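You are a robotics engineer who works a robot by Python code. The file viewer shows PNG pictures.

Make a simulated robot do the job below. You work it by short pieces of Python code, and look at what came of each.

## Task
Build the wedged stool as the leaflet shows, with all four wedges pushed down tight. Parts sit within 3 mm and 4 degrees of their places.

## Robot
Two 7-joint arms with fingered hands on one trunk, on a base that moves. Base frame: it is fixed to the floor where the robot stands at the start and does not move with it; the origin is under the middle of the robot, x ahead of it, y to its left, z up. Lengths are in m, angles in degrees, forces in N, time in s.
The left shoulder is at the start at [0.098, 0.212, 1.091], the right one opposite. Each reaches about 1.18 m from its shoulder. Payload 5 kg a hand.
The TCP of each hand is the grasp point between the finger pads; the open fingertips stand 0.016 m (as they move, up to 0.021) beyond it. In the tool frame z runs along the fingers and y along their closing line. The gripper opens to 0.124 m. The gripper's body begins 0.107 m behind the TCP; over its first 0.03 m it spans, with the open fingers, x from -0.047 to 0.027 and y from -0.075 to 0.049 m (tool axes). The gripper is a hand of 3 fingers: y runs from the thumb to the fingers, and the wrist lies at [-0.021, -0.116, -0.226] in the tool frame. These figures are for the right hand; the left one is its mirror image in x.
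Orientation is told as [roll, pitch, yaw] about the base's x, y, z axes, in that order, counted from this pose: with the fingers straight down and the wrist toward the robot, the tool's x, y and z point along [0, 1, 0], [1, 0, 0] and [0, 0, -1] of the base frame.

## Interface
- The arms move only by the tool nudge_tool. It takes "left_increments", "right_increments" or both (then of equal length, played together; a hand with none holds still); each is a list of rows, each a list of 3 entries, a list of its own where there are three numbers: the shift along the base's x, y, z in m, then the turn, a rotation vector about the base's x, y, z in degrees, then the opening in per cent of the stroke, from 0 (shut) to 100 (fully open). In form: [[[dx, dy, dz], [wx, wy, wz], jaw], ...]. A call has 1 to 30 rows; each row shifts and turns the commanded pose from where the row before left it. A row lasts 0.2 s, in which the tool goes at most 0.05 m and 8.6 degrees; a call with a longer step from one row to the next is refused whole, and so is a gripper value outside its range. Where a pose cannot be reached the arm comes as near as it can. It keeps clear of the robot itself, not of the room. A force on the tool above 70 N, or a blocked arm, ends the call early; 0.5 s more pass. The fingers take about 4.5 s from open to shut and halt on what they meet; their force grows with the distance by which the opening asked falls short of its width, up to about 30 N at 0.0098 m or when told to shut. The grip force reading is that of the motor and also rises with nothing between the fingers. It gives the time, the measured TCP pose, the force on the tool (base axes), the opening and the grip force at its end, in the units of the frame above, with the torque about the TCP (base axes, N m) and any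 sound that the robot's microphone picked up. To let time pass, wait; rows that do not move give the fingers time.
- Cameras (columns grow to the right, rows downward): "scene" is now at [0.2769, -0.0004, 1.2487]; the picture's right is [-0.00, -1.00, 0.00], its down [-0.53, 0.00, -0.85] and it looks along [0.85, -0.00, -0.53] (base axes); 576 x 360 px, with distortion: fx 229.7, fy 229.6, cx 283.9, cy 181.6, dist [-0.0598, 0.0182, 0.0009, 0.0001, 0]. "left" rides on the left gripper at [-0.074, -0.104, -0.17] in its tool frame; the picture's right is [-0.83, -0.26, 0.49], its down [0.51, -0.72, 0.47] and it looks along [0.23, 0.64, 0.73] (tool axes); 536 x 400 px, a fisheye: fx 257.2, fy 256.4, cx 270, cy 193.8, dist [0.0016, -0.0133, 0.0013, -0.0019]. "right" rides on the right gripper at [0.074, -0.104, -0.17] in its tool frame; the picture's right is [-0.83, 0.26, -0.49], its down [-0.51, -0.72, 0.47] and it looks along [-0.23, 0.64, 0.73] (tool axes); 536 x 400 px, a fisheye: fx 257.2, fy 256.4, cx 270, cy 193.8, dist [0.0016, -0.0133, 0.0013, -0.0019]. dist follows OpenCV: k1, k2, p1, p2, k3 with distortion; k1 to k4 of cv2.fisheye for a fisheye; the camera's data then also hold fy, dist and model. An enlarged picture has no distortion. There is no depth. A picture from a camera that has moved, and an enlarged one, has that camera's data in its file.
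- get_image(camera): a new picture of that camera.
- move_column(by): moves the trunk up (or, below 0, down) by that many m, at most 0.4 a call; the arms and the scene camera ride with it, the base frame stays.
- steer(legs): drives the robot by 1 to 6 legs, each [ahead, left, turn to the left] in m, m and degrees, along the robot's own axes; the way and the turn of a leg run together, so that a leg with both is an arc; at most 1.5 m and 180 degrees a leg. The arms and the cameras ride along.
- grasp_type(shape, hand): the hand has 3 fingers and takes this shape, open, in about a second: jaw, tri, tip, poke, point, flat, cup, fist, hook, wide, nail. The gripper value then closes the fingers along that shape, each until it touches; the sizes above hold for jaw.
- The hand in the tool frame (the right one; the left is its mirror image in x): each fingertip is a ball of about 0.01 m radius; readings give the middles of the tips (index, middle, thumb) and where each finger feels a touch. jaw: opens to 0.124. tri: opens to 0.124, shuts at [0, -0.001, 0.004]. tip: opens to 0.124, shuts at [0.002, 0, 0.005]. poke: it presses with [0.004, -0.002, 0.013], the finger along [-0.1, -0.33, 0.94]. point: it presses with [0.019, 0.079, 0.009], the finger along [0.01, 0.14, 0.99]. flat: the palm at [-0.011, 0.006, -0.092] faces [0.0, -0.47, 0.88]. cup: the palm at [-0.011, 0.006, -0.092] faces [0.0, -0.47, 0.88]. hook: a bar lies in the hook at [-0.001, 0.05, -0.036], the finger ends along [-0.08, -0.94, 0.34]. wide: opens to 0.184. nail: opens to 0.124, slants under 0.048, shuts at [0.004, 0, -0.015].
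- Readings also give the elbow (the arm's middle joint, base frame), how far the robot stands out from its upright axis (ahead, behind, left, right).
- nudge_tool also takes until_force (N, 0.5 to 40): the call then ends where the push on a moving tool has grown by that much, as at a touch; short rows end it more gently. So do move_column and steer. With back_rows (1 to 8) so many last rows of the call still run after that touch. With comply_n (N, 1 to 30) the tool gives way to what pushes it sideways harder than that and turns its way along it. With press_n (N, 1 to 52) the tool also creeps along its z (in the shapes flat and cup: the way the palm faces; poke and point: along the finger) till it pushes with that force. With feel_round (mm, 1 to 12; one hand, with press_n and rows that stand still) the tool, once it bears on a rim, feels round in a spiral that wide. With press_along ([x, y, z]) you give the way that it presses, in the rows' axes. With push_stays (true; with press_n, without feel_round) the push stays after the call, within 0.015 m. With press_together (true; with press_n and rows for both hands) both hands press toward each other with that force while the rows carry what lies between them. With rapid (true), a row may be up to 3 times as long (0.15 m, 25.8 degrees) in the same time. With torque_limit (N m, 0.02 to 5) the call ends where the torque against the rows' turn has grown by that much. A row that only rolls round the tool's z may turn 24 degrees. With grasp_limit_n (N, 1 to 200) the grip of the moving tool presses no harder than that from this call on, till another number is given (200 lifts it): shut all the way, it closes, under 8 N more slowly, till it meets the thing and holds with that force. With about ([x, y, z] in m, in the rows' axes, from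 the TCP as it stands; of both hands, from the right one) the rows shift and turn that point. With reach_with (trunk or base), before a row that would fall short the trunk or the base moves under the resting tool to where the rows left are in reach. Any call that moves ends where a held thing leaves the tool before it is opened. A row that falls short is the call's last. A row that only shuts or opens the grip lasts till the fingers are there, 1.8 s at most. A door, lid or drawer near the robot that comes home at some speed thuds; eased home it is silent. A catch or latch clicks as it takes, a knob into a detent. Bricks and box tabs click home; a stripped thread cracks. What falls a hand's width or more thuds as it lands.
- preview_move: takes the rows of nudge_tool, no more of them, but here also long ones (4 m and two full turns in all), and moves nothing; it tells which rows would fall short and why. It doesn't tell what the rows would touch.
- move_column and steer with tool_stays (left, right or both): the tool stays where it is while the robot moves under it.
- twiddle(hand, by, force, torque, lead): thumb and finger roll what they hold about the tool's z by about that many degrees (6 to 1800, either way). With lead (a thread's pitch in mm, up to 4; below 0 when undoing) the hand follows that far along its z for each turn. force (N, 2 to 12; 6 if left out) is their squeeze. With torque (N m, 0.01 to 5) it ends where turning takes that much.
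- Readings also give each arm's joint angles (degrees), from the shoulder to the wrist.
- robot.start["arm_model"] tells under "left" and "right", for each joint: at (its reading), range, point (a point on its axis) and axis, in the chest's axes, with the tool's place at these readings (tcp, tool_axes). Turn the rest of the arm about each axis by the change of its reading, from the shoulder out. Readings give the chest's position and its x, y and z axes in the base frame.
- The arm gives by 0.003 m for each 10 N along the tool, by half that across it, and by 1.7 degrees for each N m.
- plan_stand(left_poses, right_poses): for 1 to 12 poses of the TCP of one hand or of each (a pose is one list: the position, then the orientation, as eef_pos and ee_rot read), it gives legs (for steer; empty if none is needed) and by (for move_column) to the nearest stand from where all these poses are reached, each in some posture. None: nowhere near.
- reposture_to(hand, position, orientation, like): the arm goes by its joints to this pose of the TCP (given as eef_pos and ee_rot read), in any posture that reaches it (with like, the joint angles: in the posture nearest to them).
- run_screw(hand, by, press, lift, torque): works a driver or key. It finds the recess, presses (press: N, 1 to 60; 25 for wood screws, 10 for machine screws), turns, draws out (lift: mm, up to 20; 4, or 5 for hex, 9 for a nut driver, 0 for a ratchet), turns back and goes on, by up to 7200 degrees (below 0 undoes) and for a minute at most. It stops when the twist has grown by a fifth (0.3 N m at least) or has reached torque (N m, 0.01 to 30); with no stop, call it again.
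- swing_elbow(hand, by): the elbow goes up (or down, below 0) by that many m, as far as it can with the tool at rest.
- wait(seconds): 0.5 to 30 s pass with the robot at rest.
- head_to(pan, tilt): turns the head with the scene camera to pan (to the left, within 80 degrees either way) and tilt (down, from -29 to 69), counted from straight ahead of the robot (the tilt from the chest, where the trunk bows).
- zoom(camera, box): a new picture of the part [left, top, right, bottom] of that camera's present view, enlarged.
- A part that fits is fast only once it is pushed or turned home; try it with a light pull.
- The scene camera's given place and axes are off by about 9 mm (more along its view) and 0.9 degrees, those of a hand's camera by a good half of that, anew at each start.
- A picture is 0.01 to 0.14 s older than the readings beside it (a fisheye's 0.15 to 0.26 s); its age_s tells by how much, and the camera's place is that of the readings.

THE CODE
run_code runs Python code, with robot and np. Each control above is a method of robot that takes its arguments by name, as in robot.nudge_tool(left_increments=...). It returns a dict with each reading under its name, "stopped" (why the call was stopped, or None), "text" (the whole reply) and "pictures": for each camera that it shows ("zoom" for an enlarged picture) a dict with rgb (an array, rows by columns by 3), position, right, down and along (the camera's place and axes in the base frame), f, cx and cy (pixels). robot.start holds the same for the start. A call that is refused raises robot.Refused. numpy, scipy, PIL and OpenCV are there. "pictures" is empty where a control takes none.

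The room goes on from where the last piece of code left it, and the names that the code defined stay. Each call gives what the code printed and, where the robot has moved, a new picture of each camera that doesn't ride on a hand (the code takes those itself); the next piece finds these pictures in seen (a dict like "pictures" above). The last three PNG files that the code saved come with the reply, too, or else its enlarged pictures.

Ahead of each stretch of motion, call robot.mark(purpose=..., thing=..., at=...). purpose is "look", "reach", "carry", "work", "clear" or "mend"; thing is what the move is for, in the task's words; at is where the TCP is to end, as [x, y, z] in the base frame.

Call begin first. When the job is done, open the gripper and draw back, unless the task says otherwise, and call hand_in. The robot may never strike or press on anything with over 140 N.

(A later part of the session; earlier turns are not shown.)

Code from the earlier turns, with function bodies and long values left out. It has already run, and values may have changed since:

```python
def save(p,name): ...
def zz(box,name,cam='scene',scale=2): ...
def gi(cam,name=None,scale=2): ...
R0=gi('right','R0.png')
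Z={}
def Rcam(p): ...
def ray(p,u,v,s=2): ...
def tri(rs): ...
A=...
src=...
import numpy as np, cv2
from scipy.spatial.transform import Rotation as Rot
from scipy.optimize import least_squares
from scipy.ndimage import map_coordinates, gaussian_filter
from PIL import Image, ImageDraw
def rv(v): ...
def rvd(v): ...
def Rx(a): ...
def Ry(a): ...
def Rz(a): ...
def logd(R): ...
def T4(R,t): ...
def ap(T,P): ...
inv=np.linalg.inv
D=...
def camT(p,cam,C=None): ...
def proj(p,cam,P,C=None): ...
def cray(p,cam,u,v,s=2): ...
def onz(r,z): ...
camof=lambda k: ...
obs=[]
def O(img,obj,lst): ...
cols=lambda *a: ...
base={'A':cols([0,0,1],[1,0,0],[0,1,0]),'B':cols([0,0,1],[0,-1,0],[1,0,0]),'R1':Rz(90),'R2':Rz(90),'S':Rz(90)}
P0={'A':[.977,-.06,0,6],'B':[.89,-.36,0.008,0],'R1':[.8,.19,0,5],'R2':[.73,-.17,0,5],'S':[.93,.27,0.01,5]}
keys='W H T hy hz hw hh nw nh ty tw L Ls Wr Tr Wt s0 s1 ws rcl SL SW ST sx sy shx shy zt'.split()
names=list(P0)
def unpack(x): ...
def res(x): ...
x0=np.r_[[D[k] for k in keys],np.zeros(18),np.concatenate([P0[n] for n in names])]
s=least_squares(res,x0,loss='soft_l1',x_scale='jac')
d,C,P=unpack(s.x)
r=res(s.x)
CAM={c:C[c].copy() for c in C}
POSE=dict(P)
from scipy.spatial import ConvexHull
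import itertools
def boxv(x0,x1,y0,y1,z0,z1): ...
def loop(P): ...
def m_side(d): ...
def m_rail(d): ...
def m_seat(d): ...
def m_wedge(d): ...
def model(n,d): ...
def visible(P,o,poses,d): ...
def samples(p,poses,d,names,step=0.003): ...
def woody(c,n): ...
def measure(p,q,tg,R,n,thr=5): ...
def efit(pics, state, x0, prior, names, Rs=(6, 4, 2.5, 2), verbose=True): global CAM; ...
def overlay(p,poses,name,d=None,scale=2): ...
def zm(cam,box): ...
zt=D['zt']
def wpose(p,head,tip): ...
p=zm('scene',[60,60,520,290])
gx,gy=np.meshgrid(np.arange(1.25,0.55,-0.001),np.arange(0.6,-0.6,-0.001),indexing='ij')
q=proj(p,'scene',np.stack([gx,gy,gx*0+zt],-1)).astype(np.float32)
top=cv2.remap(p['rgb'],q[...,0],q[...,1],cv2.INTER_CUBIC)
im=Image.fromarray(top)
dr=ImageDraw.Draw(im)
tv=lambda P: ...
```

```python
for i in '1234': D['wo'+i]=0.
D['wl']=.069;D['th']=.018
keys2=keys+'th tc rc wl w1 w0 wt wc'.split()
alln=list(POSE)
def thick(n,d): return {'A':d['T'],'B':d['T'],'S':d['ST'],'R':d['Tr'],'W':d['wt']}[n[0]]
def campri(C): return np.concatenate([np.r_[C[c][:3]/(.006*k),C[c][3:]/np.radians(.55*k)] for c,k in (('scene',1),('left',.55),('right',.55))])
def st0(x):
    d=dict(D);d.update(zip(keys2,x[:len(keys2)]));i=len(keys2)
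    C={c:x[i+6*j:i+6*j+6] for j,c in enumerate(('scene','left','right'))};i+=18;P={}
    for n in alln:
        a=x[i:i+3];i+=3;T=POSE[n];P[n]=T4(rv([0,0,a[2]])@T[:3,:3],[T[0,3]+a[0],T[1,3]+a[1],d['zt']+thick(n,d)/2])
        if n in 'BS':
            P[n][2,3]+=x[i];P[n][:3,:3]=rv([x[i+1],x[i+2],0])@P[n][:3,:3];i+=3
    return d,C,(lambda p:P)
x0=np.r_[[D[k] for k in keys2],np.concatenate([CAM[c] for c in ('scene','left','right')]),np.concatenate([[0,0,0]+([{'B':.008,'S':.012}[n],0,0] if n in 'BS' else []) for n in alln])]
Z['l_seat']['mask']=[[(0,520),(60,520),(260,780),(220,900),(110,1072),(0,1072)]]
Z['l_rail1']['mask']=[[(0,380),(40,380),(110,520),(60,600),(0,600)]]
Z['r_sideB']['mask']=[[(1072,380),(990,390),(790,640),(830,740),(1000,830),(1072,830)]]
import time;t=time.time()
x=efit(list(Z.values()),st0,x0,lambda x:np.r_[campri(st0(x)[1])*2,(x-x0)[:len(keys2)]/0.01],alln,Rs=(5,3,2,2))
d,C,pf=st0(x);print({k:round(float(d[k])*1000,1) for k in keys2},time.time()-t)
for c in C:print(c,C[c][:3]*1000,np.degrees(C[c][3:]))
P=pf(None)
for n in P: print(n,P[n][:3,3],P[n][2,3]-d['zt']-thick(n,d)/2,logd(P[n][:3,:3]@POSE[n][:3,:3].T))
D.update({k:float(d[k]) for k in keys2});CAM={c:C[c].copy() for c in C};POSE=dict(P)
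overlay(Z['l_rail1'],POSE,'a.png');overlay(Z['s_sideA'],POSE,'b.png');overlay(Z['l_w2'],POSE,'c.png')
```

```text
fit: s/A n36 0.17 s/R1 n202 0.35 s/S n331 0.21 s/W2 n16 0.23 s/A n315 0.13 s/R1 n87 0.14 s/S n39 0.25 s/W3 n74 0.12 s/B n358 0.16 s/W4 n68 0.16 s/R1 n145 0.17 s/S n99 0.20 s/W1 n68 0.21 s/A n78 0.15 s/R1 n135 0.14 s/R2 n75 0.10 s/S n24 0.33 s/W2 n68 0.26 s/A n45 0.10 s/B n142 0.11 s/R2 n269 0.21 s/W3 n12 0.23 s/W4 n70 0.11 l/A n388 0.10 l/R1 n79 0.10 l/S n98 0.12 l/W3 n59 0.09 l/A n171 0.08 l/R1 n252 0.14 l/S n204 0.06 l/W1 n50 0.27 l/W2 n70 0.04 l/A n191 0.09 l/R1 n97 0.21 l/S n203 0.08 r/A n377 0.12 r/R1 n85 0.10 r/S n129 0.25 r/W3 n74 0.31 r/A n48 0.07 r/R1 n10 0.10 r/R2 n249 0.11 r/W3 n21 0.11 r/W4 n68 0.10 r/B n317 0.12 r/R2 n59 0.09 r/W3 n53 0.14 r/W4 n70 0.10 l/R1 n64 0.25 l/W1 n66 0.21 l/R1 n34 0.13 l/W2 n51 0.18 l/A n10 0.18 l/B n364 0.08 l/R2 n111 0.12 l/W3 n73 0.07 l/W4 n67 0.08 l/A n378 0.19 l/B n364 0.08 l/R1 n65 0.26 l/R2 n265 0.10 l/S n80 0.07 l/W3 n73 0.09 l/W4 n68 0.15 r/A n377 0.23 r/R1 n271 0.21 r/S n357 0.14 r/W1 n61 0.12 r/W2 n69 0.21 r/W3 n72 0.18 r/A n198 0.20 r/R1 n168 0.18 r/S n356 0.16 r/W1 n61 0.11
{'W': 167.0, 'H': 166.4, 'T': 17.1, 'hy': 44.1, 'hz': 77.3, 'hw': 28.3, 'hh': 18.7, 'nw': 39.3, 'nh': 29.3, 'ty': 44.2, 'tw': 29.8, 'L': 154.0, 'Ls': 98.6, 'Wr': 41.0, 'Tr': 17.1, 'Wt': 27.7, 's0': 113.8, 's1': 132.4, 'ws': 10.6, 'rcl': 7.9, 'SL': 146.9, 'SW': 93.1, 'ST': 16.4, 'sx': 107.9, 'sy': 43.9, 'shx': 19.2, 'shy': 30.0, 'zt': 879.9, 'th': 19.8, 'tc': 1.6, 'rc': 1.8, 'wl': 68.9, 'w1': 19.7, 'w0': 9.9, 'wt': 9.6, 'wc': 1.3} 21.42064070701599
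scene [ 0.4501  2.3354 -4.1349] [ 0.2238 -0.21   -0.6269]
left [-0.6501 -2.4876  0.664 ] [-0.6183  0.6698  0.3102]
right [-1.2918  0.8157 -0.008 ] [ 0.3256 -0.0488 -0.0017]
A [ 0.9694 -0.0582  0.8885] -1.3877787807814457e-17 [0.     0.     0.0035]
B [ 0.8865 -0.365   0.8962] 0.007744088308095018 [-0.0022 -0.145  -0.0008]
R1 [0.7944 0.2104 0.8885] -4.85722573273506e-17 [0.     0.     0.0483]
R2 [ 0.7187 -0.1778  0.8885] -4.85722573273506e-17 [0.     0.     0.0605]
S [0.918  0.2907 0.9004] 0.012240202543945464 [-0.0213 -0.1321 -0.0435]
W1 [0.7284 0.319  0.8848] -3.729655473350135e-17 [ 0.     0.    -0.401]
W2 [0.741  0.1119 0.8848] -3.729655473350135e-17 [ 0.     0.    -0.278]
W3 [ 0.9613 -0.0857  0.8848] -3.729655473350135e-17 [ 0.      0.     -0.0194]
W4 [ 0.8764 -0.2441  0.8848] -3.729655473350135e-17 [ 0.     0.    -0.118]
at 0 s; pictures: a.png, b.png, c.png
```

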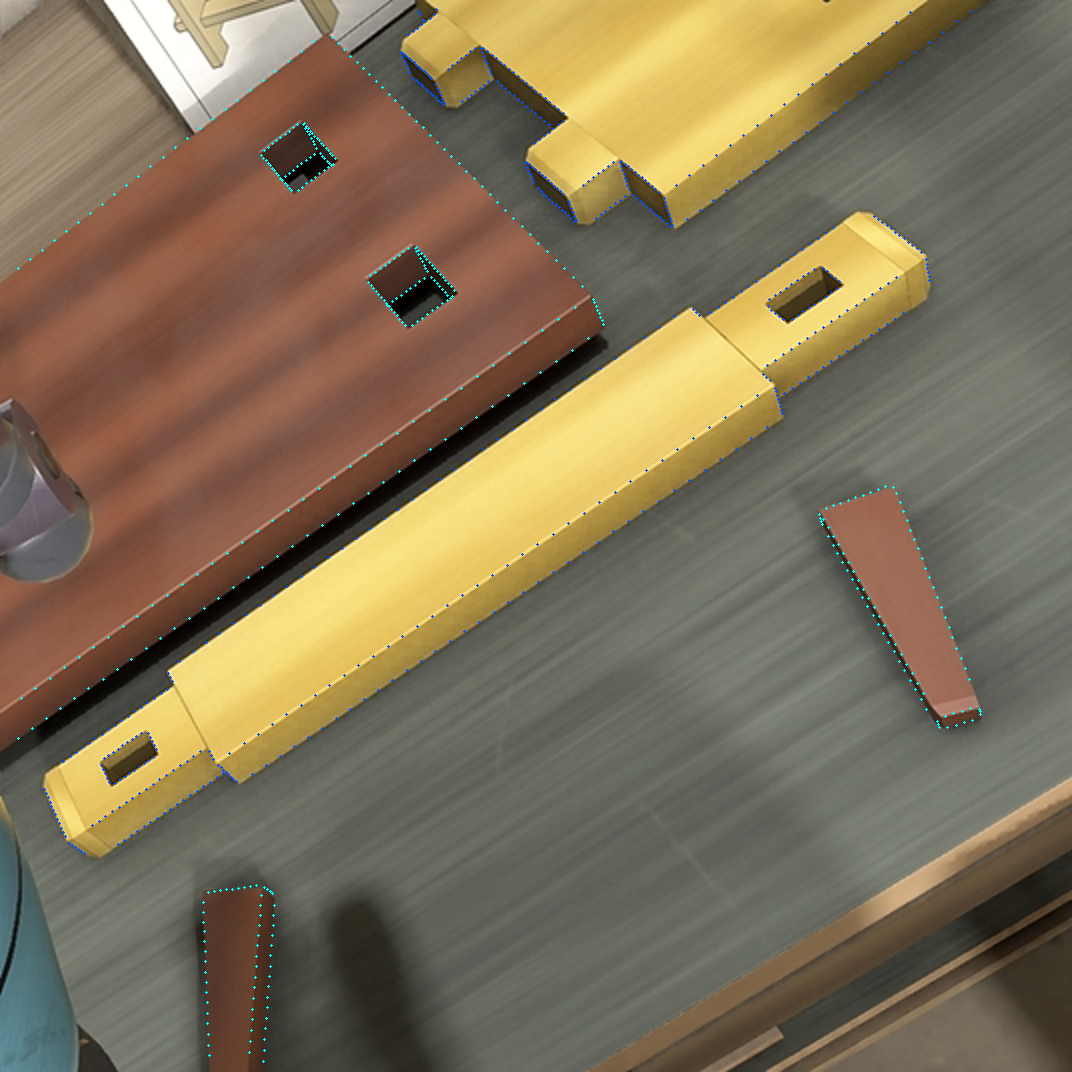

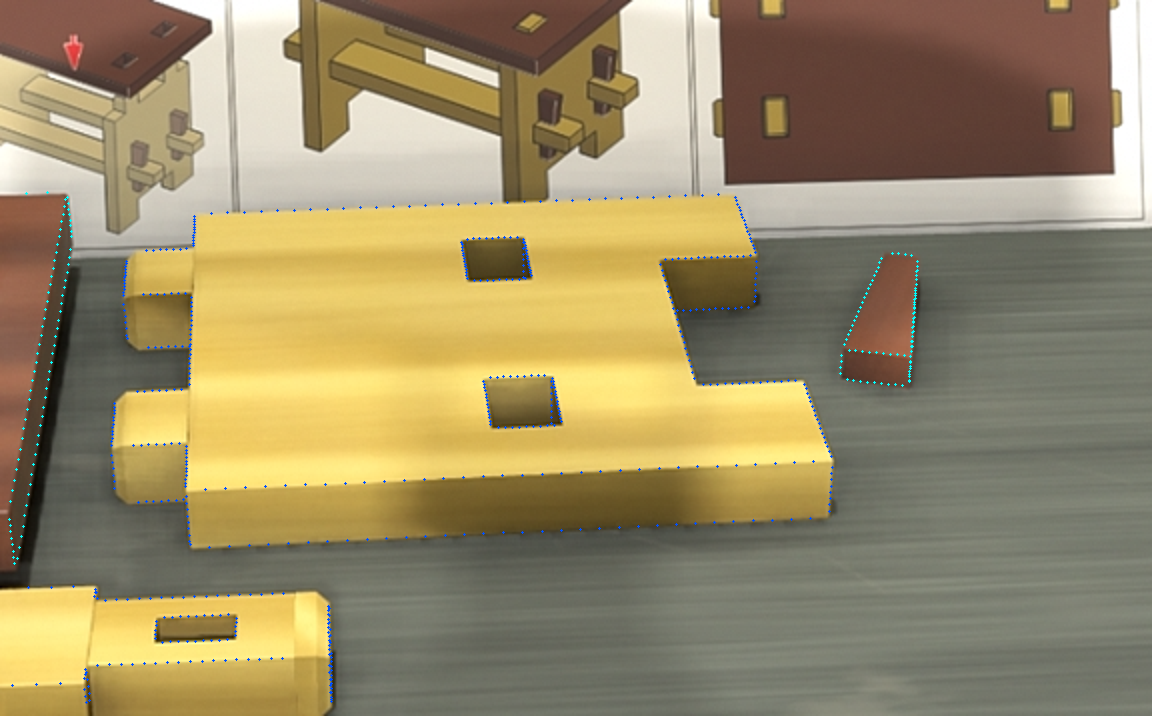

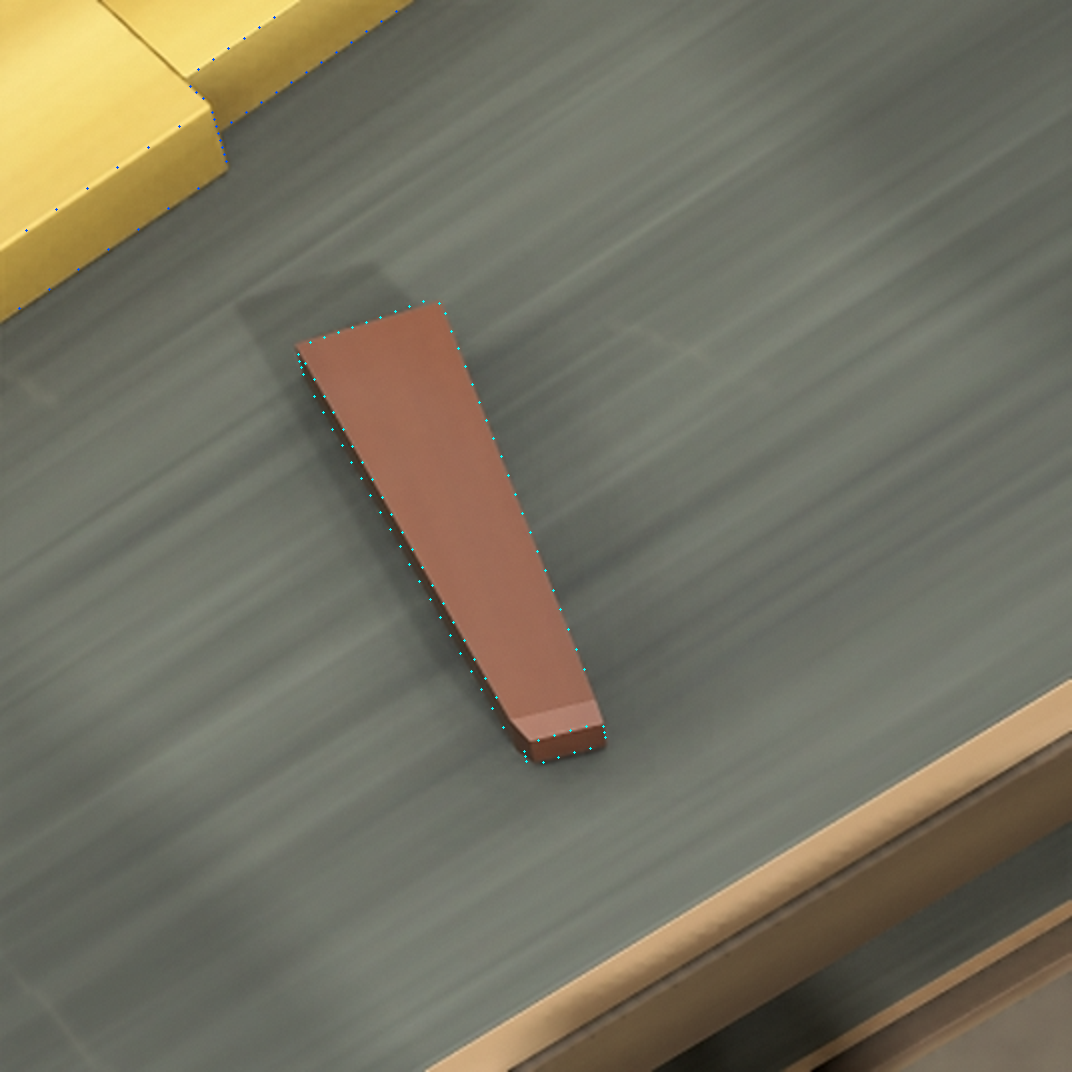

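```python
AM=robot.start['arm_model']
R0t=cols([0,1,0],[1,0,0],[0,0,-1])
def e2R(e): return Rot.from_euler('xyz',e,degrees=True).as_matrix()@R0t
def R2e(R): return Rot.from_matrix(R@R0t.T).as_euler('xyz',degrees=True)
def chestT(r):
    u,s,vt=np.linalg.svd(np.array(r['chest axes']).T);return T4(u@vt,r['chest position'])
def rod(a,th):
    K=np.array([[0,-a[2],a[1]],[a[2],0,-a[0]],[-a[1],a[0],0]]);return np.eye(3)+np.sin(th)*K+(1-np.cos(th))*K@K
AMn={h:dict(at=np.array(m['at']),ax=np.array(m['axis'])/np.linalg.norm(m['axis'],axis=1)[:,None],pt=np.array(m['point']),rg=np.array(m['range']),T=T4(np.array(m['tool_axes']).T,m['tcp'])) for h,m in AM.items()}
def fk(h,q,Tc):
    m=AMn[h];R=Tc[:3,:3];t=Tc[:3,3];P=[];A=[]
    for a,p,th in zip(m['ax'],m['pt'],np.radians(q-m['at'])):
        P.append(R@p+t);A.append(R@a);Rj=rod(a,th);t=t+R@(p-Rj@p);R=R@Rj
    return T4(R,t)@m['T'],np.array(P),np.array(A)
def ik(h,T,q,Tc,it=60,ns=0.3):
    rg=AMn[h]['rg'];q=np.array(q,float)
    for i in range(it):
        F,P,A=fk(h,q,Tc);e=np.r_[T[:3,3]-F[:3,3],0.3*np.radians(logd(T[:3,:3]@F[:3,:3].T))]
        J=np.r_[np.cross(A,F[:3,3]-P).T,0.3*A.T];Jp=J.T@np.linalg.inv(J@J.T+1e-5*np.eye(6))
        g=np.exp(-(q-rg[:,0])/12)-np.exp(-(rg[:,1]-q)/12)
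        dq=Jp@e+(ns if i<it-4 else 0)*(np.eye(7)-Jp@J)@g;dq=np.degrees(dq);dq*=min(1,20/(abs(dq).max()+1e-9));q=np.clip(q+dq,rg[:,0],rg[:,1])
    F,P,A=fk(h,q,Tc);err=np.linalg.norm(T[:3,3]-F[:3,3])+0.3*np.radians(np.linalg.norm(logd(T[:3,:3]@F[:3,:3].T)))
    return q,err,np.minimum(q-rg[:,0],rg[:,1]-q).min(),P
def interp(T0,T1,s,about=np.zeros(3),w=None):
    w=logd(T1[:3,:3]@T0[:3,:3].T) if w is None else w
    R=rvd(w*s)@T0[:3,:3];c=ap(T0,about)*(1-s)+ap(T1,about)*s;return T4(R,c-R@about)
def track(h,q,Ts,Tc,labels=None):
    T0=fk(h,np.array(q),Tc)[0]
    for k,T in enumerate(Ts):
        n=int(max(np.linalg.norm(logd(T[:3,:3]@T0[:3,:3].T))/10,np.linalg.norm(T[:3,3]-T0[:3,3])/.06))+1;me=0;mm=99
        for s in np.arange(1,n+1)/n:
            q,err,mg,P=ik(h,interp(T0,T,s),q,Tc,15);me=max(me,err);mm=min(mm,mg)
        print(h,labels[k] if labels else k,'q',q.round(0),'err %.3f/%.3f margin %.0f/%.0f'%(err,me,mg,mm),'elbow',P[3].round(2),'wr',P[5].round(2));T0=T
    return q
def zy(z,y,p):
    z=np.array(z,float);z/=np.linalg.norm(z);y=np.array(y,float);y-=z*(y@z);y/=np.linalg.norm(y);return T4(cols(np.cross(y,z),y,z),p)
last=robot.start;Tc=chestT(last)
print(fk('left',np.array(last['left_joint angles']),Tc)[0])
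X,Y,ZZ=np.eye(3)
for dz,dx,pitch in((0,0,0),(0.2,0.05,-15)):
    Tc2=T4(Ry(pitch)@Tc[:3,:3],Tc[:3,3]+[dx,0,dz]);print('---',dz,dx)
    a=zy(-ZZ,-Y,[.9,.03,1.08]);
    for sg in(1,-1):
        mid=T4(rvd(sg*90*np.array([0,-1,-1])/2**.5)@a[:3,:3],[.85,0,1.08])
        track('left',last['left_joint angles'],[zy(-ZZ,-Y,[.96,.04,.89]),a,mid,zy(-Y,-ZZ,[.8,-.05,.98])],Tc2,['pickA','lift','mid%d'%sg,'holdA'])
    track('right',last['right_joint angles'],[zy(-ZZ,X,[.8,.09,.895]),zy(-ZZ,X,[.85,-.33,.96]),zy(-ZZ,-Y,[.98,-.36,.89]),zy(Y,X,[.81,-.3,1.0])],Tc2,['rail1','ins','pickB','holdB'])
```

```text
[[-0.0006  1.      0.0004  0.6037]
 [ 1.      0.0006  0.0006  0.2793]
 [ 0.0005  0.0004 -1.      1.124 ]
 [ 0.      0.      0.      1.    ]]
--- 0 0
left pickA q [121.  15. -69.  42. 106. -83. -65.] err 0.000/0.000 margin 32/18 elbow [0.57 0.3  1.06] wr [0.98 0.16 1.12]
left lift q [133.  20. -73.  54. 114. -88. -52.] err 0.000/0.000 margin 27/27 elbow [0.55 0.35 1.16] wr [0.92 0.15 1.31]
left mid1 q [ 123.   35.  -64.   91.  106.  -73. -121.] err 0.000/0.000 margin 42/30 elbow [0.51 0.46 1.08] wr [0.77 0.16 1.27]
left holdA q [  89.   26.  -33.   96.   91.  -85. -172.] err 0.280/0.280 margin 0/0 elbow [0.47 0.41 0.85] wr [0.77 0.18 1.09]
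left pickA q [121.  15. -69.  42. 106. -83. -65.] err 0.000/0.000 margin 32/18 elbow [0.57 0.3  1.06] wr [0.98 0.16 1.12]
left lift q [133.  20. -73.  54. 114. -88. -52.] err 0.000/0.000 margin 27/27 elbow [0.55 0.35 1.16] wr [0.92 0.15 1.31]
left mid-1 q [129.  25. -75.  57. 126. -87.  33.] err 0.000/0.000 margin 28/25 elbow [0.55 0.38 1.12] wr [0.93 0.19 1.24]
left holdA q [115.  40. -73.  94. 117. -59. 134.] err 0.000/0.000 margin 38/31 elbow [0.48 0.49 1.02] wr [0.78 0.18 1.1 ]
right rail1 q [ 132.   22.  -94.   99. -121.   80.  -98.] err 0.000/0.000 margin 35/14 elbow [ 0.55 -0.35  1.14] wr [0.68 0.07 1.12]
right ins q [ 130.   59.  -84.   98. -111.   71. -138.] err 0.000/0.000 margin 34/34 elbow [ 0.38 -0.6   1.11] wr [ 0.73 -0.35  1.19]
right pickB q [ 136.   25. -111.   51. -106.   98.  -67.] err 0.000/0.000 margin 17/17 elbow [ 0.54 -0.39  1.16] wr [ 0.96 -0.24  1.12]
right holdB q [  67.   56.  -20.   94.  -48.   41. -155.] err 0.000/0.000 margin 17/17 elbow [ 0.27 -0.6   0.87] wr [ 0.69 -0.53  0.98]
--- 0.2 0.05
left pickA q [ 91.  21. -73.  54. 103. -69. -66.] err 0.000/0.000 margin 44/16 elbow [0.59 0.35 1.15] wr [0.98 0.16 1.12]
left lift q [102.  30. -74.  75. 107. -74. -48.] err 0.000/0.000 margin 41/41 elbow [0.58 0.42 1.24] wr [0.92 0.15 1.31]
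left mid1 q [  94.   42.  -71.  104.   97.  -57. -122.] err 0.000/0.000 margin 40/40 elbow [0.51 0.51 1.2 ] wr [0.77 0.16 1.27]
left holdA q [  61.   35.  -46.  101.   91.  -67. -172.] err 0.344/0.344 margin 0/0 elbow [0.43 0.47 1.  ] wr [0.76 0.18 1.09]
left pickA q [ 91.  21. -73.  54. 103. -69. -66.] err 0.000/0.000 margin 44/16 elbow [0.59 0.35 1.15] wr [0.98 0.16 1.12]
left lift q [102.  30. -74.  75. 107. -74. -48.] err 0.000/0.000 margin 41/41 elbow [0.58 0.42 1.24] wr [0.92 0.15 1.31]
left mid-1 q [100.  33. -78.  74. 121. -72.  31.] err 0.000/0.000 margin 43/40 elbow [0.57 0.44 1.22] wr [0.93 0.19 1.24]
left holdA q [ 87.  43. -81.  98. 112. -46. 125.] err 0.000/0.000 margin 46/43 elbow [0.49 0.51 1.15] wr [0.78 0.18 1.1 ]
right rail1 q [ 108.   20. -109.  103. -136.   72.  -83.] err 0.000/0.000 margin 28/11 elbow [ 0.61 -0.34  1.26] wr [0.68 0.07 1.12]
right ins q [ 109.   63. -100.  106. -126.   54. -123.] err 0.000/0.000 margin 38/28 elbow [ 0.4  -0.62  1.28] wr [ 0.73 -0.35  1.19]
right pickB q [ 108.   30. -109.   61. -114.   91.  -55.] err 0.000/0.000 margin 24/24 elbow [ 0.58 -0.42  1.26] wr [ 0.96 -0.24  1.12]
right holdB q [  99.   68. -115.   90. -138.  -44.  -57.] err 0.000/0.000 margin 26/22 elbow [ 0.36 -0.64  1.24] wr [ 0.69 -0.53  0.98]
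at 0 s; pictures: none, as the robot has not moved
```

```python
def pl(T): return [float(v) for v in np.r_[T[:3,3],R2e(T[:3,:3])]]
r=robot.plan_stand(left_poses=[pl(zy(-ZZ,-Y,[.96,.04,.89])),pl(zy(-Y,-ZZ,[.8,-.02,.98]))],right_poses=[pl(zy(-ZZ,X,[.8,.09,.895])),pl(zy(-ZZ,-Y,[.98,-.36,.89])),pl(zy(Y,X,[.81,-.3,1.0]))]);print(r['text'])
sh=np.array([0.098,0.212,1.091])
for ang in (20,45,70,100):
    u=np.array([np.cos(np.radians(ang)),0,np.sin(np.radians(ang))])
    R=Ry(-ang-53)@R0t
    for dist in (1.16,1.2,1.24,1.30):
        r=robot.plan_stand(left_poses=[pl(T4(R,sh+u*dist))]);print(ang,dist,{k:v for k,v in r.items() if k in('legs','by')})
zz([0,0,160,180],'a.png');zz([400,80,576,220],'b.png')
```

```text
code13:3: UserWarning: Gimbal lock detected. Setting third angle to zero since it is not possible to uniquely determine all angles.
  r=robot.plan_stand(left_poses=[pl(zy(-ZZ,-Y,[.96,.04,.89])),pl(zy(-Y,-ZZ,[.8,-.02,.98]))],right_poses=[pl(zy(-ZZ,X,[.8,.09,.895])),pl(zy(-ZZ,-Y,[.98,-.36,.89])),pl(zy(Y,X,[.81,-.3,1.0]))]);print(r['text'])
legs: [[0.15, 0.0, 0.0]]
by: 0.0
20 1.16 {'legs': [[0.225, 0.0, 0.0]], 'by': 0.0}
20 1.2 {'legs': [[0.225, 0.0, 0.0]], 'by': 0.1}
20 1.24 {'legs': [[0.3, 0.0, 0.0]], 'by': 0.0}
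20 1.3 {'legs': [[0.375, 0.0, 0.0]], 'by': 0.0}
45 1.16 {'legs': [[0.075, 0.0, 0.0]], 'by': 0.2}
45 1.2 {'legs': [[0.15, 0.0, 0.0]], 'by': 0.2}
45 1.24 {'legs': [[0.225, 0.0, 0.0]], 'by': 0.2}
45 1.3 {'legs': [[0.3, 0.0, 0.0]], 'by': 0.2}
70 1.16 {'legs': [], 'by': 0.2}
70 1.2 {'legs': [[0.15, 0.0, 0.0]], 'by': 0.2}
70 1.24 {'legs': [[0.225, 0.0, 0.0]], 'by': 0.2}
70 1.3 {'legs': [[0.225, 0.0, 0.0]], 'by': 0.2}
100 1.16 {'legs': [], 'by': 0.2}
100 1.2 {'legs': [], 'by': 0.2}
100 1.24 {'legs': [], 'by': 0.2}
100 1.3 {'legs': [[-0.075, -0.075, 0.0]], 'by': 0.2}
at 0 s; pictures: scene, a.png, b.png
```

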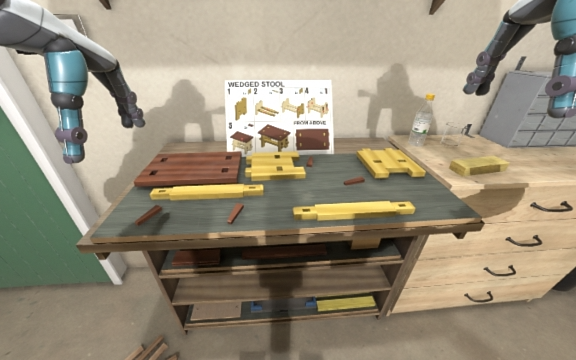

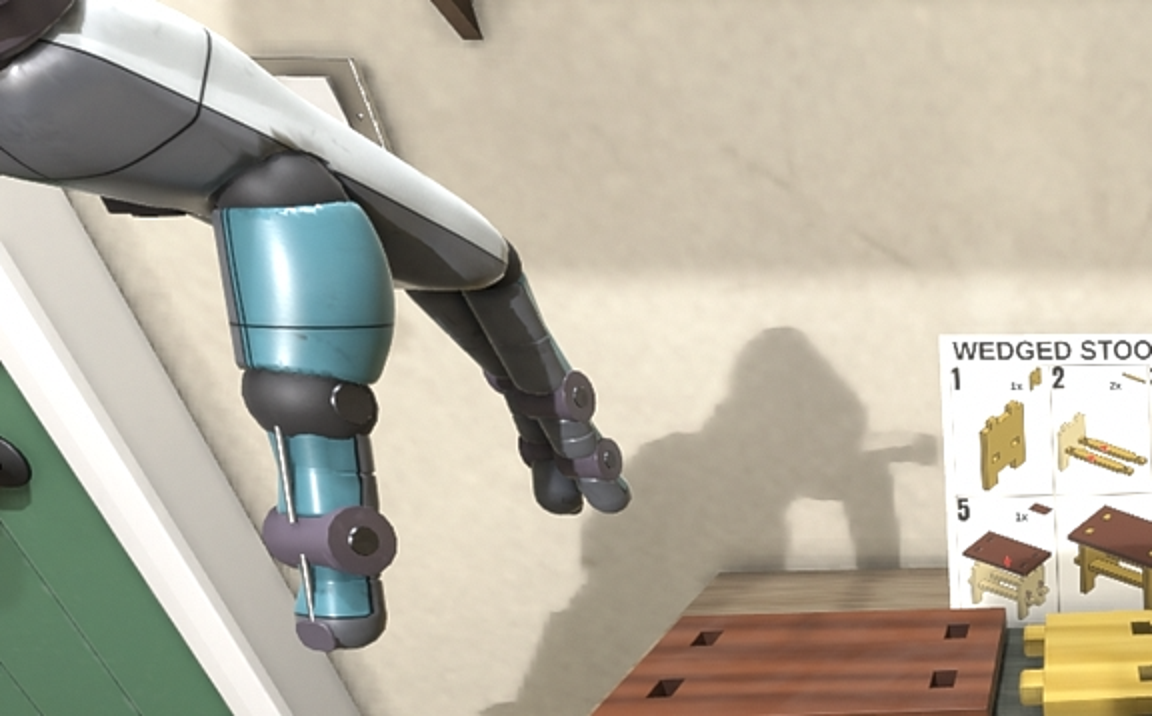

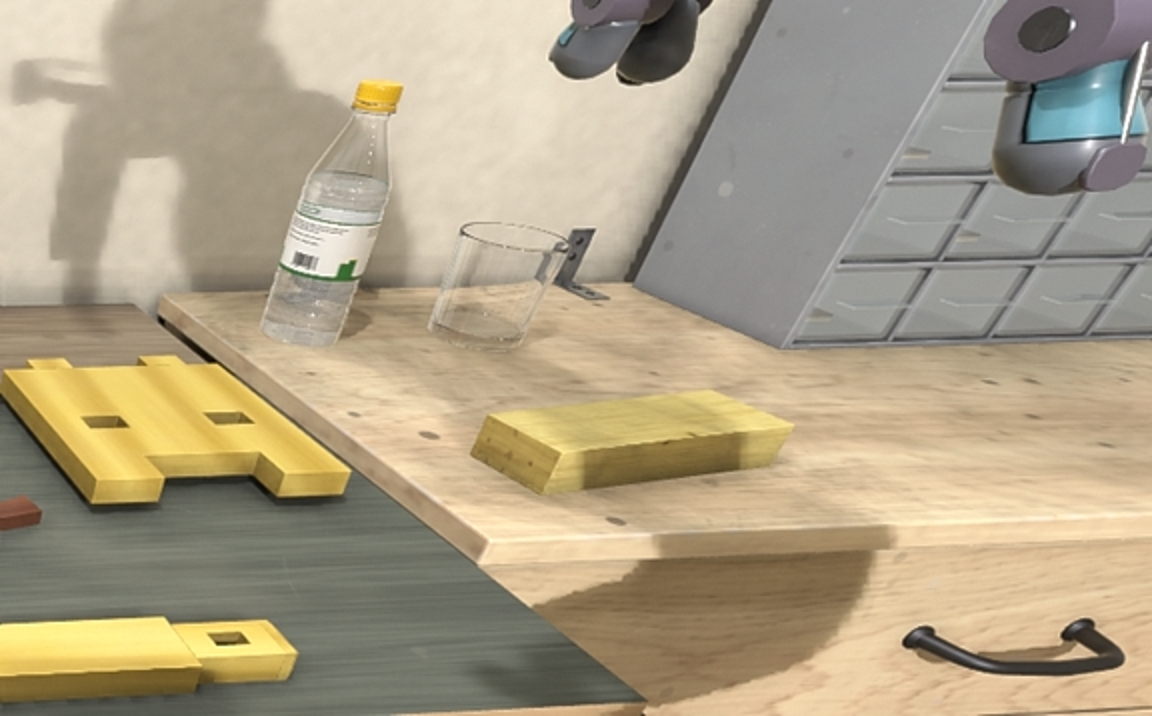

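```python
import warnings;warnings.filterwarnings('ignore')
from scipy.interpolate import PchipInterpolator
def Tm(h,r=None):
    r=r or last;return T4(e2R(r[h+'_ee_rot']),r[h+'_eef_pos'])
JAW={'left':100.,'right':100.}
def path(T0,Ts,v=0.035,w=7.0,n=None,about=np.zeros(3),sm=0.12):
    Ts=[T0]+list(Ts);dense=[T0]
    for a,b in zip(Ts[:-1],Ts[1:]):
        c=max(np.linalg.norm(b[:3,3]-a[:3,3])/v,np.linalg.norm(logd(b[:3,:3]@a[:3,:3].T))/w,.1);k=int(c*10)+1
        dense+=[interp(a,b,s,about) for s in np.arange(1,k+1)/k]
    P=np.array([t[:3,3] for t in dense]);Q=Rot.from_matrix([t[:3,:3] for t in dense]).as_quat()
    for i in range(1,len(Q)):
        if Q[i]@Q[i-1]<0:Q[i]*=-1
    A=np.c_[P,Q];m=len(A)
    if len(Ts)>2:
        k=min(m-1,30);B=np.r_[2*A[0]-A[k:0:-1],A,2*A[-1]-A[-2:-k-2:-1]];A=gaussian_filter(B,(min(sm*50,k/4),0))[k:-k]
    need=(m-1)/10;n=n or int(np.ceil(need+min(2,need*.5)));t=np.linspace(0,1,201);ra=min(.5,2/n);vel=np.minimum(1,np.minimum(t,1-t)/ra);s=np.r_[0,np.cumsum(vel[1:]+vel[:-1])];s/=s[-1]
    u=np.interp(np.arange(n+1)/n,t,s)*(m-1);B=np.array([np.interp(u,np.arange(m),A[:,j]) for j in range(7)]).T
    out=[T4(Rot.from_quat(b[3:]).as_matrix(),b[:3]) for b in B];out[0]=T0;out[-1]=Ts[-1];return out
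def rows(Ps,jaw):
    n=len(Ps)-1;J=[jaw(i/max(n-1,1)) if callable(jaw) else jaw for i in range(n)]
    return [[(b[:3,3]-a[:3,3]).tolist(),logd(b[:3,:3]@a[:3,:3].T).tolist(),float(j)] for a,b,j in zip(Ps[:-1],Ps[1:],J)]
def show(hs=('left','right')):
    r=last
    for h in hs: print(h,'p',r[h+'_eef_pos'],'e',r[h+'_ee_rot'],'F',r[h+'_contact_force'],'M',r[h+'_moment'],'gap',r[h+'_finger_gap'],'gf',r[h+'_gripper_force'],'q',np.round(r[h+'_joint angles']).tolist(),'elb',r[h+'_elbow'])
    ex=[l for l in r['text'].split('\n') if l.split(':')[0] not in robot.start]
    print('t',r['time_s'],'stopped:',r['stopped'],'|',' | '.join(ex))
def nud(quiet=False,**kw):
    global last
    last=robot.nudge_tool(**kw);hs=[h for h in JAW if h+'_increments' in kw]
    for h in hs: JAW[h]=kw[h+'_increments'][-1][2]
    if not quiet or last['stopped']: show(hs)
    return last
def plan(left=None,right=None,jl=None,jr=None,v=0.035,w=7.0,n=None,hold=0,about={},sm=.12):
    tg={h:(t if isinstance(t,list) else [t]) for h,t in(('left',left),('right',right)) if t is not None}
    n=n or max(len(path(Tm(h),t,v,w,None,about.get(h,np.zeros(3)),sm))-1 for h,t in tg.items());out={}
    for h,t in tg.items():
        j={'left':jl,'right':jr}[h];rw=rows(path(Tm(h),t,v,w,n,about.get(h,np.zeros(3)),sm),JAW[h] if j is None else j);out[h+'_increments']=rw+[[[0,0,0],[0,0,0],rw[-1][2]]]*hold
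    return out
def merge(rw,k):
    o=[]
    for i in range(0,len(rw),k):
        R=np.eye(3)
        for r in rw[i:i+k]:R=rvd(r[1])@R
        o.append([np.sum([r[0] for r in rw[i:i+k]],0).tolist(),logd(R).tolist(),rw[i][2]])
    return o
def prev(p):
    n=len(next(iter(p.values())));k=(n+29)//30;t=robot.preview_move(**{a:merge(b,k) for a,b in p.items()})['text'];print(n,'rows; preview:',t);return t
def run(p,**kw):
    n=len(next(iter(p.values())))
    for i in range(0,n,30):
        nud(quiet=i+30<n,**{a:b[i:i+30] for a,b in p.items()},**kw)
        if last['stopped']:break
    return last
def sh(T,d): T=T.copy();T[:3,3]+=d;return T
def mark(purpose,thing,T): robot.mark(purpose=purpose,thing=thing,at=[float(a) for a in (T[:3,3] if np.ndim(T)==2 else T)])
def rawproj(p,cam,P):
    q=ap(inv(camT(p,cam)),np.atleast_2d(P));k=p['dist'];r=np.hypot(q[:,0],q[:,1])
    if cam=='scene':
        a=r/q[:,2];s=(1+k[0]*a**2+k[1]*a**4)/q[:,2]
    else:
        th=np.arctan2(r,q[:,2]);s=th*(1+k[0]*th**2+k[1]*th**4+k[2]*th**6+k[3]*th**8)/r
    return np.c_[q[:,0]*s*p['f']+p['cx'],q[:,1]*s*p['fy']+p['cy']]
def look(cam,P,pad=10,mn=85,name=None):
    p=gi(cam);q=rawproj(p,cam,P);h,w=p['rgb'].shape[:2];lo=q.min(0)-pad;hi=q.max(0)+pad;c=(lo+hi)/2;s=np.maximum(hi-lo,[mn,mn*(.62 if cam=='scene' else 1)])/2
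    b=np.r_[np.maximum(c-s,0),np.minimum(c+s,[w,h])]
    if (b[2:]-b[:2]<20).any(): print('out of view',cam,c);return None
    z=zm(cam,b);z['hands']={h:Tm(h) for h in JAW};z['t']=last['time_s']
    if name: im=Image.fromarray(z['rgb']);im.resize((im.width*2,im.height*2),Image.BICUBIC).save(name)
    return z
def verts(n,T=None): return ap(POSE[n] if T is None else T,model(n,D)[0].reshape(-1,3))
zt=D['zt']
def wgrasp(n,h,sgn,s=0.050):
    T=POSE[n];G=zy(-ZZ,sgn*T[:3,0],[0,0,0]);c=ap(T,[0,0,-s]);G[:3,3]=c-G[:3,:3]@[0.004*(1 if h=='right' else -1),0,0];G[2,3]=zt;return G
G=wgrasp('W4','right',1);print(G,R2e(G[:3,:3]))
mark('reach','wedge that lies on the building place',sh(G,[0,0,.06]))
last=robot.grasp_type(shape='nail',hand='right');print(last['right_fingertips'])
p=plan(right=sh(G,[0,0,.06]),jr=22,v=.025);prev(p);run(p);print(last['right_fingertips']);print(last['pictures'].keys())
r1=gi('right','a.png')
```

```text
[[-0.3824  0.924  -0.      0.8588]
 [ 0.924   0.3824 -0.     -0.2016]
 [ 0.      0.     -1.      0.8799]
 [ 0.      0.      0.      1.    ]] [ 0.      0.     22.4829]
[[0.0012, 0.0679, 0.0033], [-0.0133, -0.0039, -0.0513], [-0.0002, -0.0719, 0.0017]]
17 rows; preview: every row is in reach
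right fingertips at the last pose, as now bent (base frame): [[0.92, -0.174, 0.936], [0.86, -0.214, 0.991], [0.792, -0.228, 0.938]]
right p [0.8575, -0.2023, 0.9401] e [-0.1, 0.2, 22.4] F [0.0, -0.1, 0.2] M [0.02, 0.0, 0.0] gap 0.0271 gf 0.1 q [108.0, 45.0, -56.0, 96.0, -114.0, 78.0, -159.0] elb [0.4444, -0.5289, 1.0051]
t 4.8 stopped: None | right joints allow a turn about the tool's z of: [340.0, -10.0]
[[0.0047, 0.0246, -0.0138], [-0.0134, -0.004, -0.0567], [0.0027, -0.025, -0.0158]]
dict_keys([])
at 5 s; pictures: scene, a.png
```

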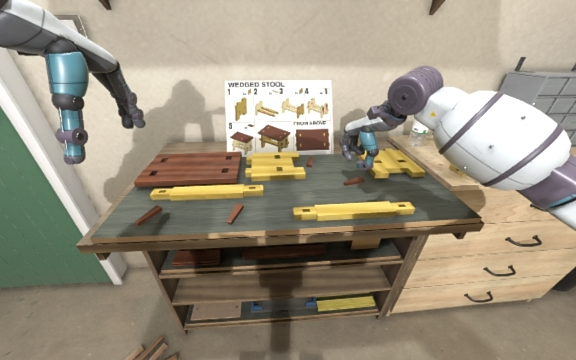

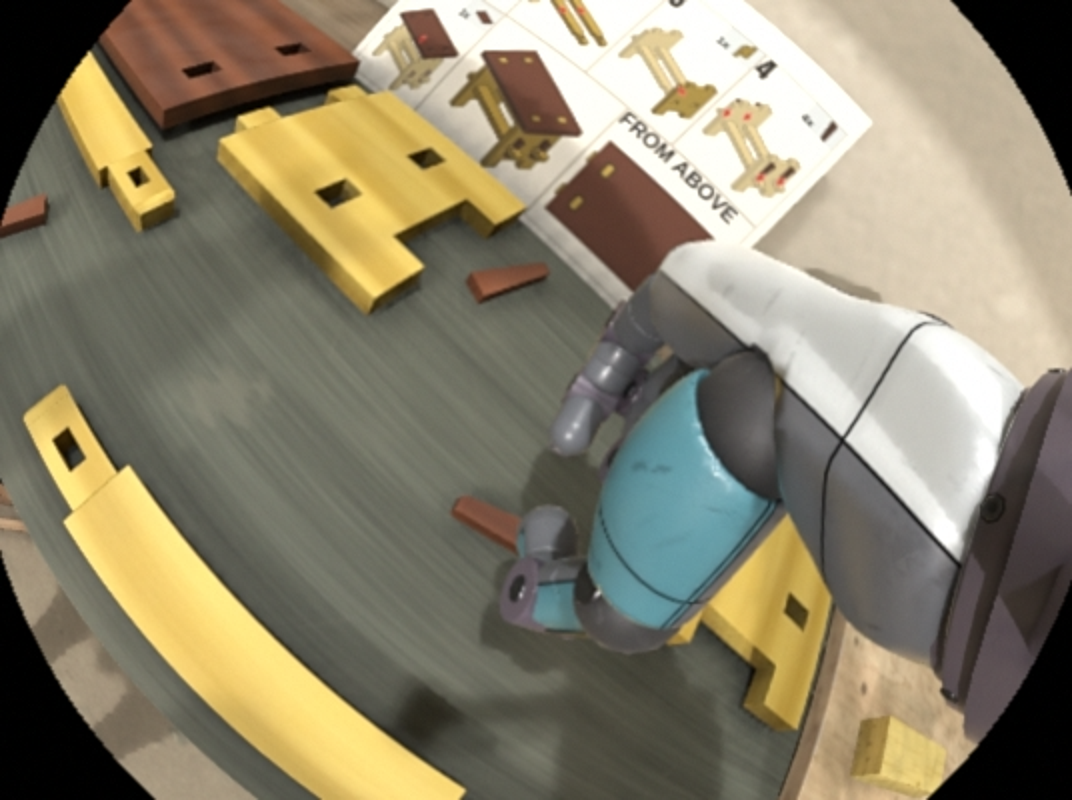

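```python
print(Tm('right'));print(inv(Tm('right'))@T4(Rcam(r1),r1['position']));print(inv(Tm('right',robot.start))@T4(Rcam(R0),R0['position']));print(inv(Tm('left'))@T4(Rcam(gi('left')),gi('left')['position']))
print(seen['scene']['position'],seen['scene']['along'],last['chest position'],last['left_eef_pos'],last['robot x, y, heading'])
C1=[look('right',verts('A')),look('right',verts('W3')),look('right',verts('W4')),zm('right',[10,185,150,330]),zm('right',[345,255,425,370]),zm('right',[25,10,180,120])]
Sx=look('scene',verts('A'))
overlay(C1[2],POSE,'a.png');overlay(Sx,POSE,'b.png')
z=look('scene',ap(Tm('right'),np.array([[0,0,.06],[0,0,-.08]])),name='c.png')
```

```text
[[-0.3811  0.9245 -0.0026  0.8575]
 [ 0.9245  0.3811 -0.0029 -0.2023]
 [-0.0017 -0.0035 -1.      0.9401]
 [ 0.      0.      0.      1.    ]]
[[-0.8307 -0.5065 -0.2311  0.0755]
 [ 0.2621 -0.722   0.6403 -0.1028]
 [-0.4912  0.4713  0.7325 -0.1718]
 [ 0.      0.      0.      1.    ]]
[[-0.8283 -0.5086 -0.2352  0.0754]
 [ 0.2596 -0.7203  0.6433 -0.1038]
 [-0.4965  0.4717  0.7286 -0.172 ]
 [ 0.      0.      0.      1.    ]]
[[-0.8299  0.5077  0.2314 -0.0739]
 [-0.2621 -0.7209  0.6416 -0.1041]
 [ 0.4926  0.4718  0.7313 -0.1718]
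 [ 0.      0.      0.      1.    ]]
[ 0.2764 -0.0005  1.2501] [ 0.8471 -0.0035 -0.5314] [0.0803, -0.0005, 1.1039] [0.6044, 0.2797, 1.123] [0.0039, -0.0027, -0.1]
at 5 s; pictures: a.png, b.png, c.png
```

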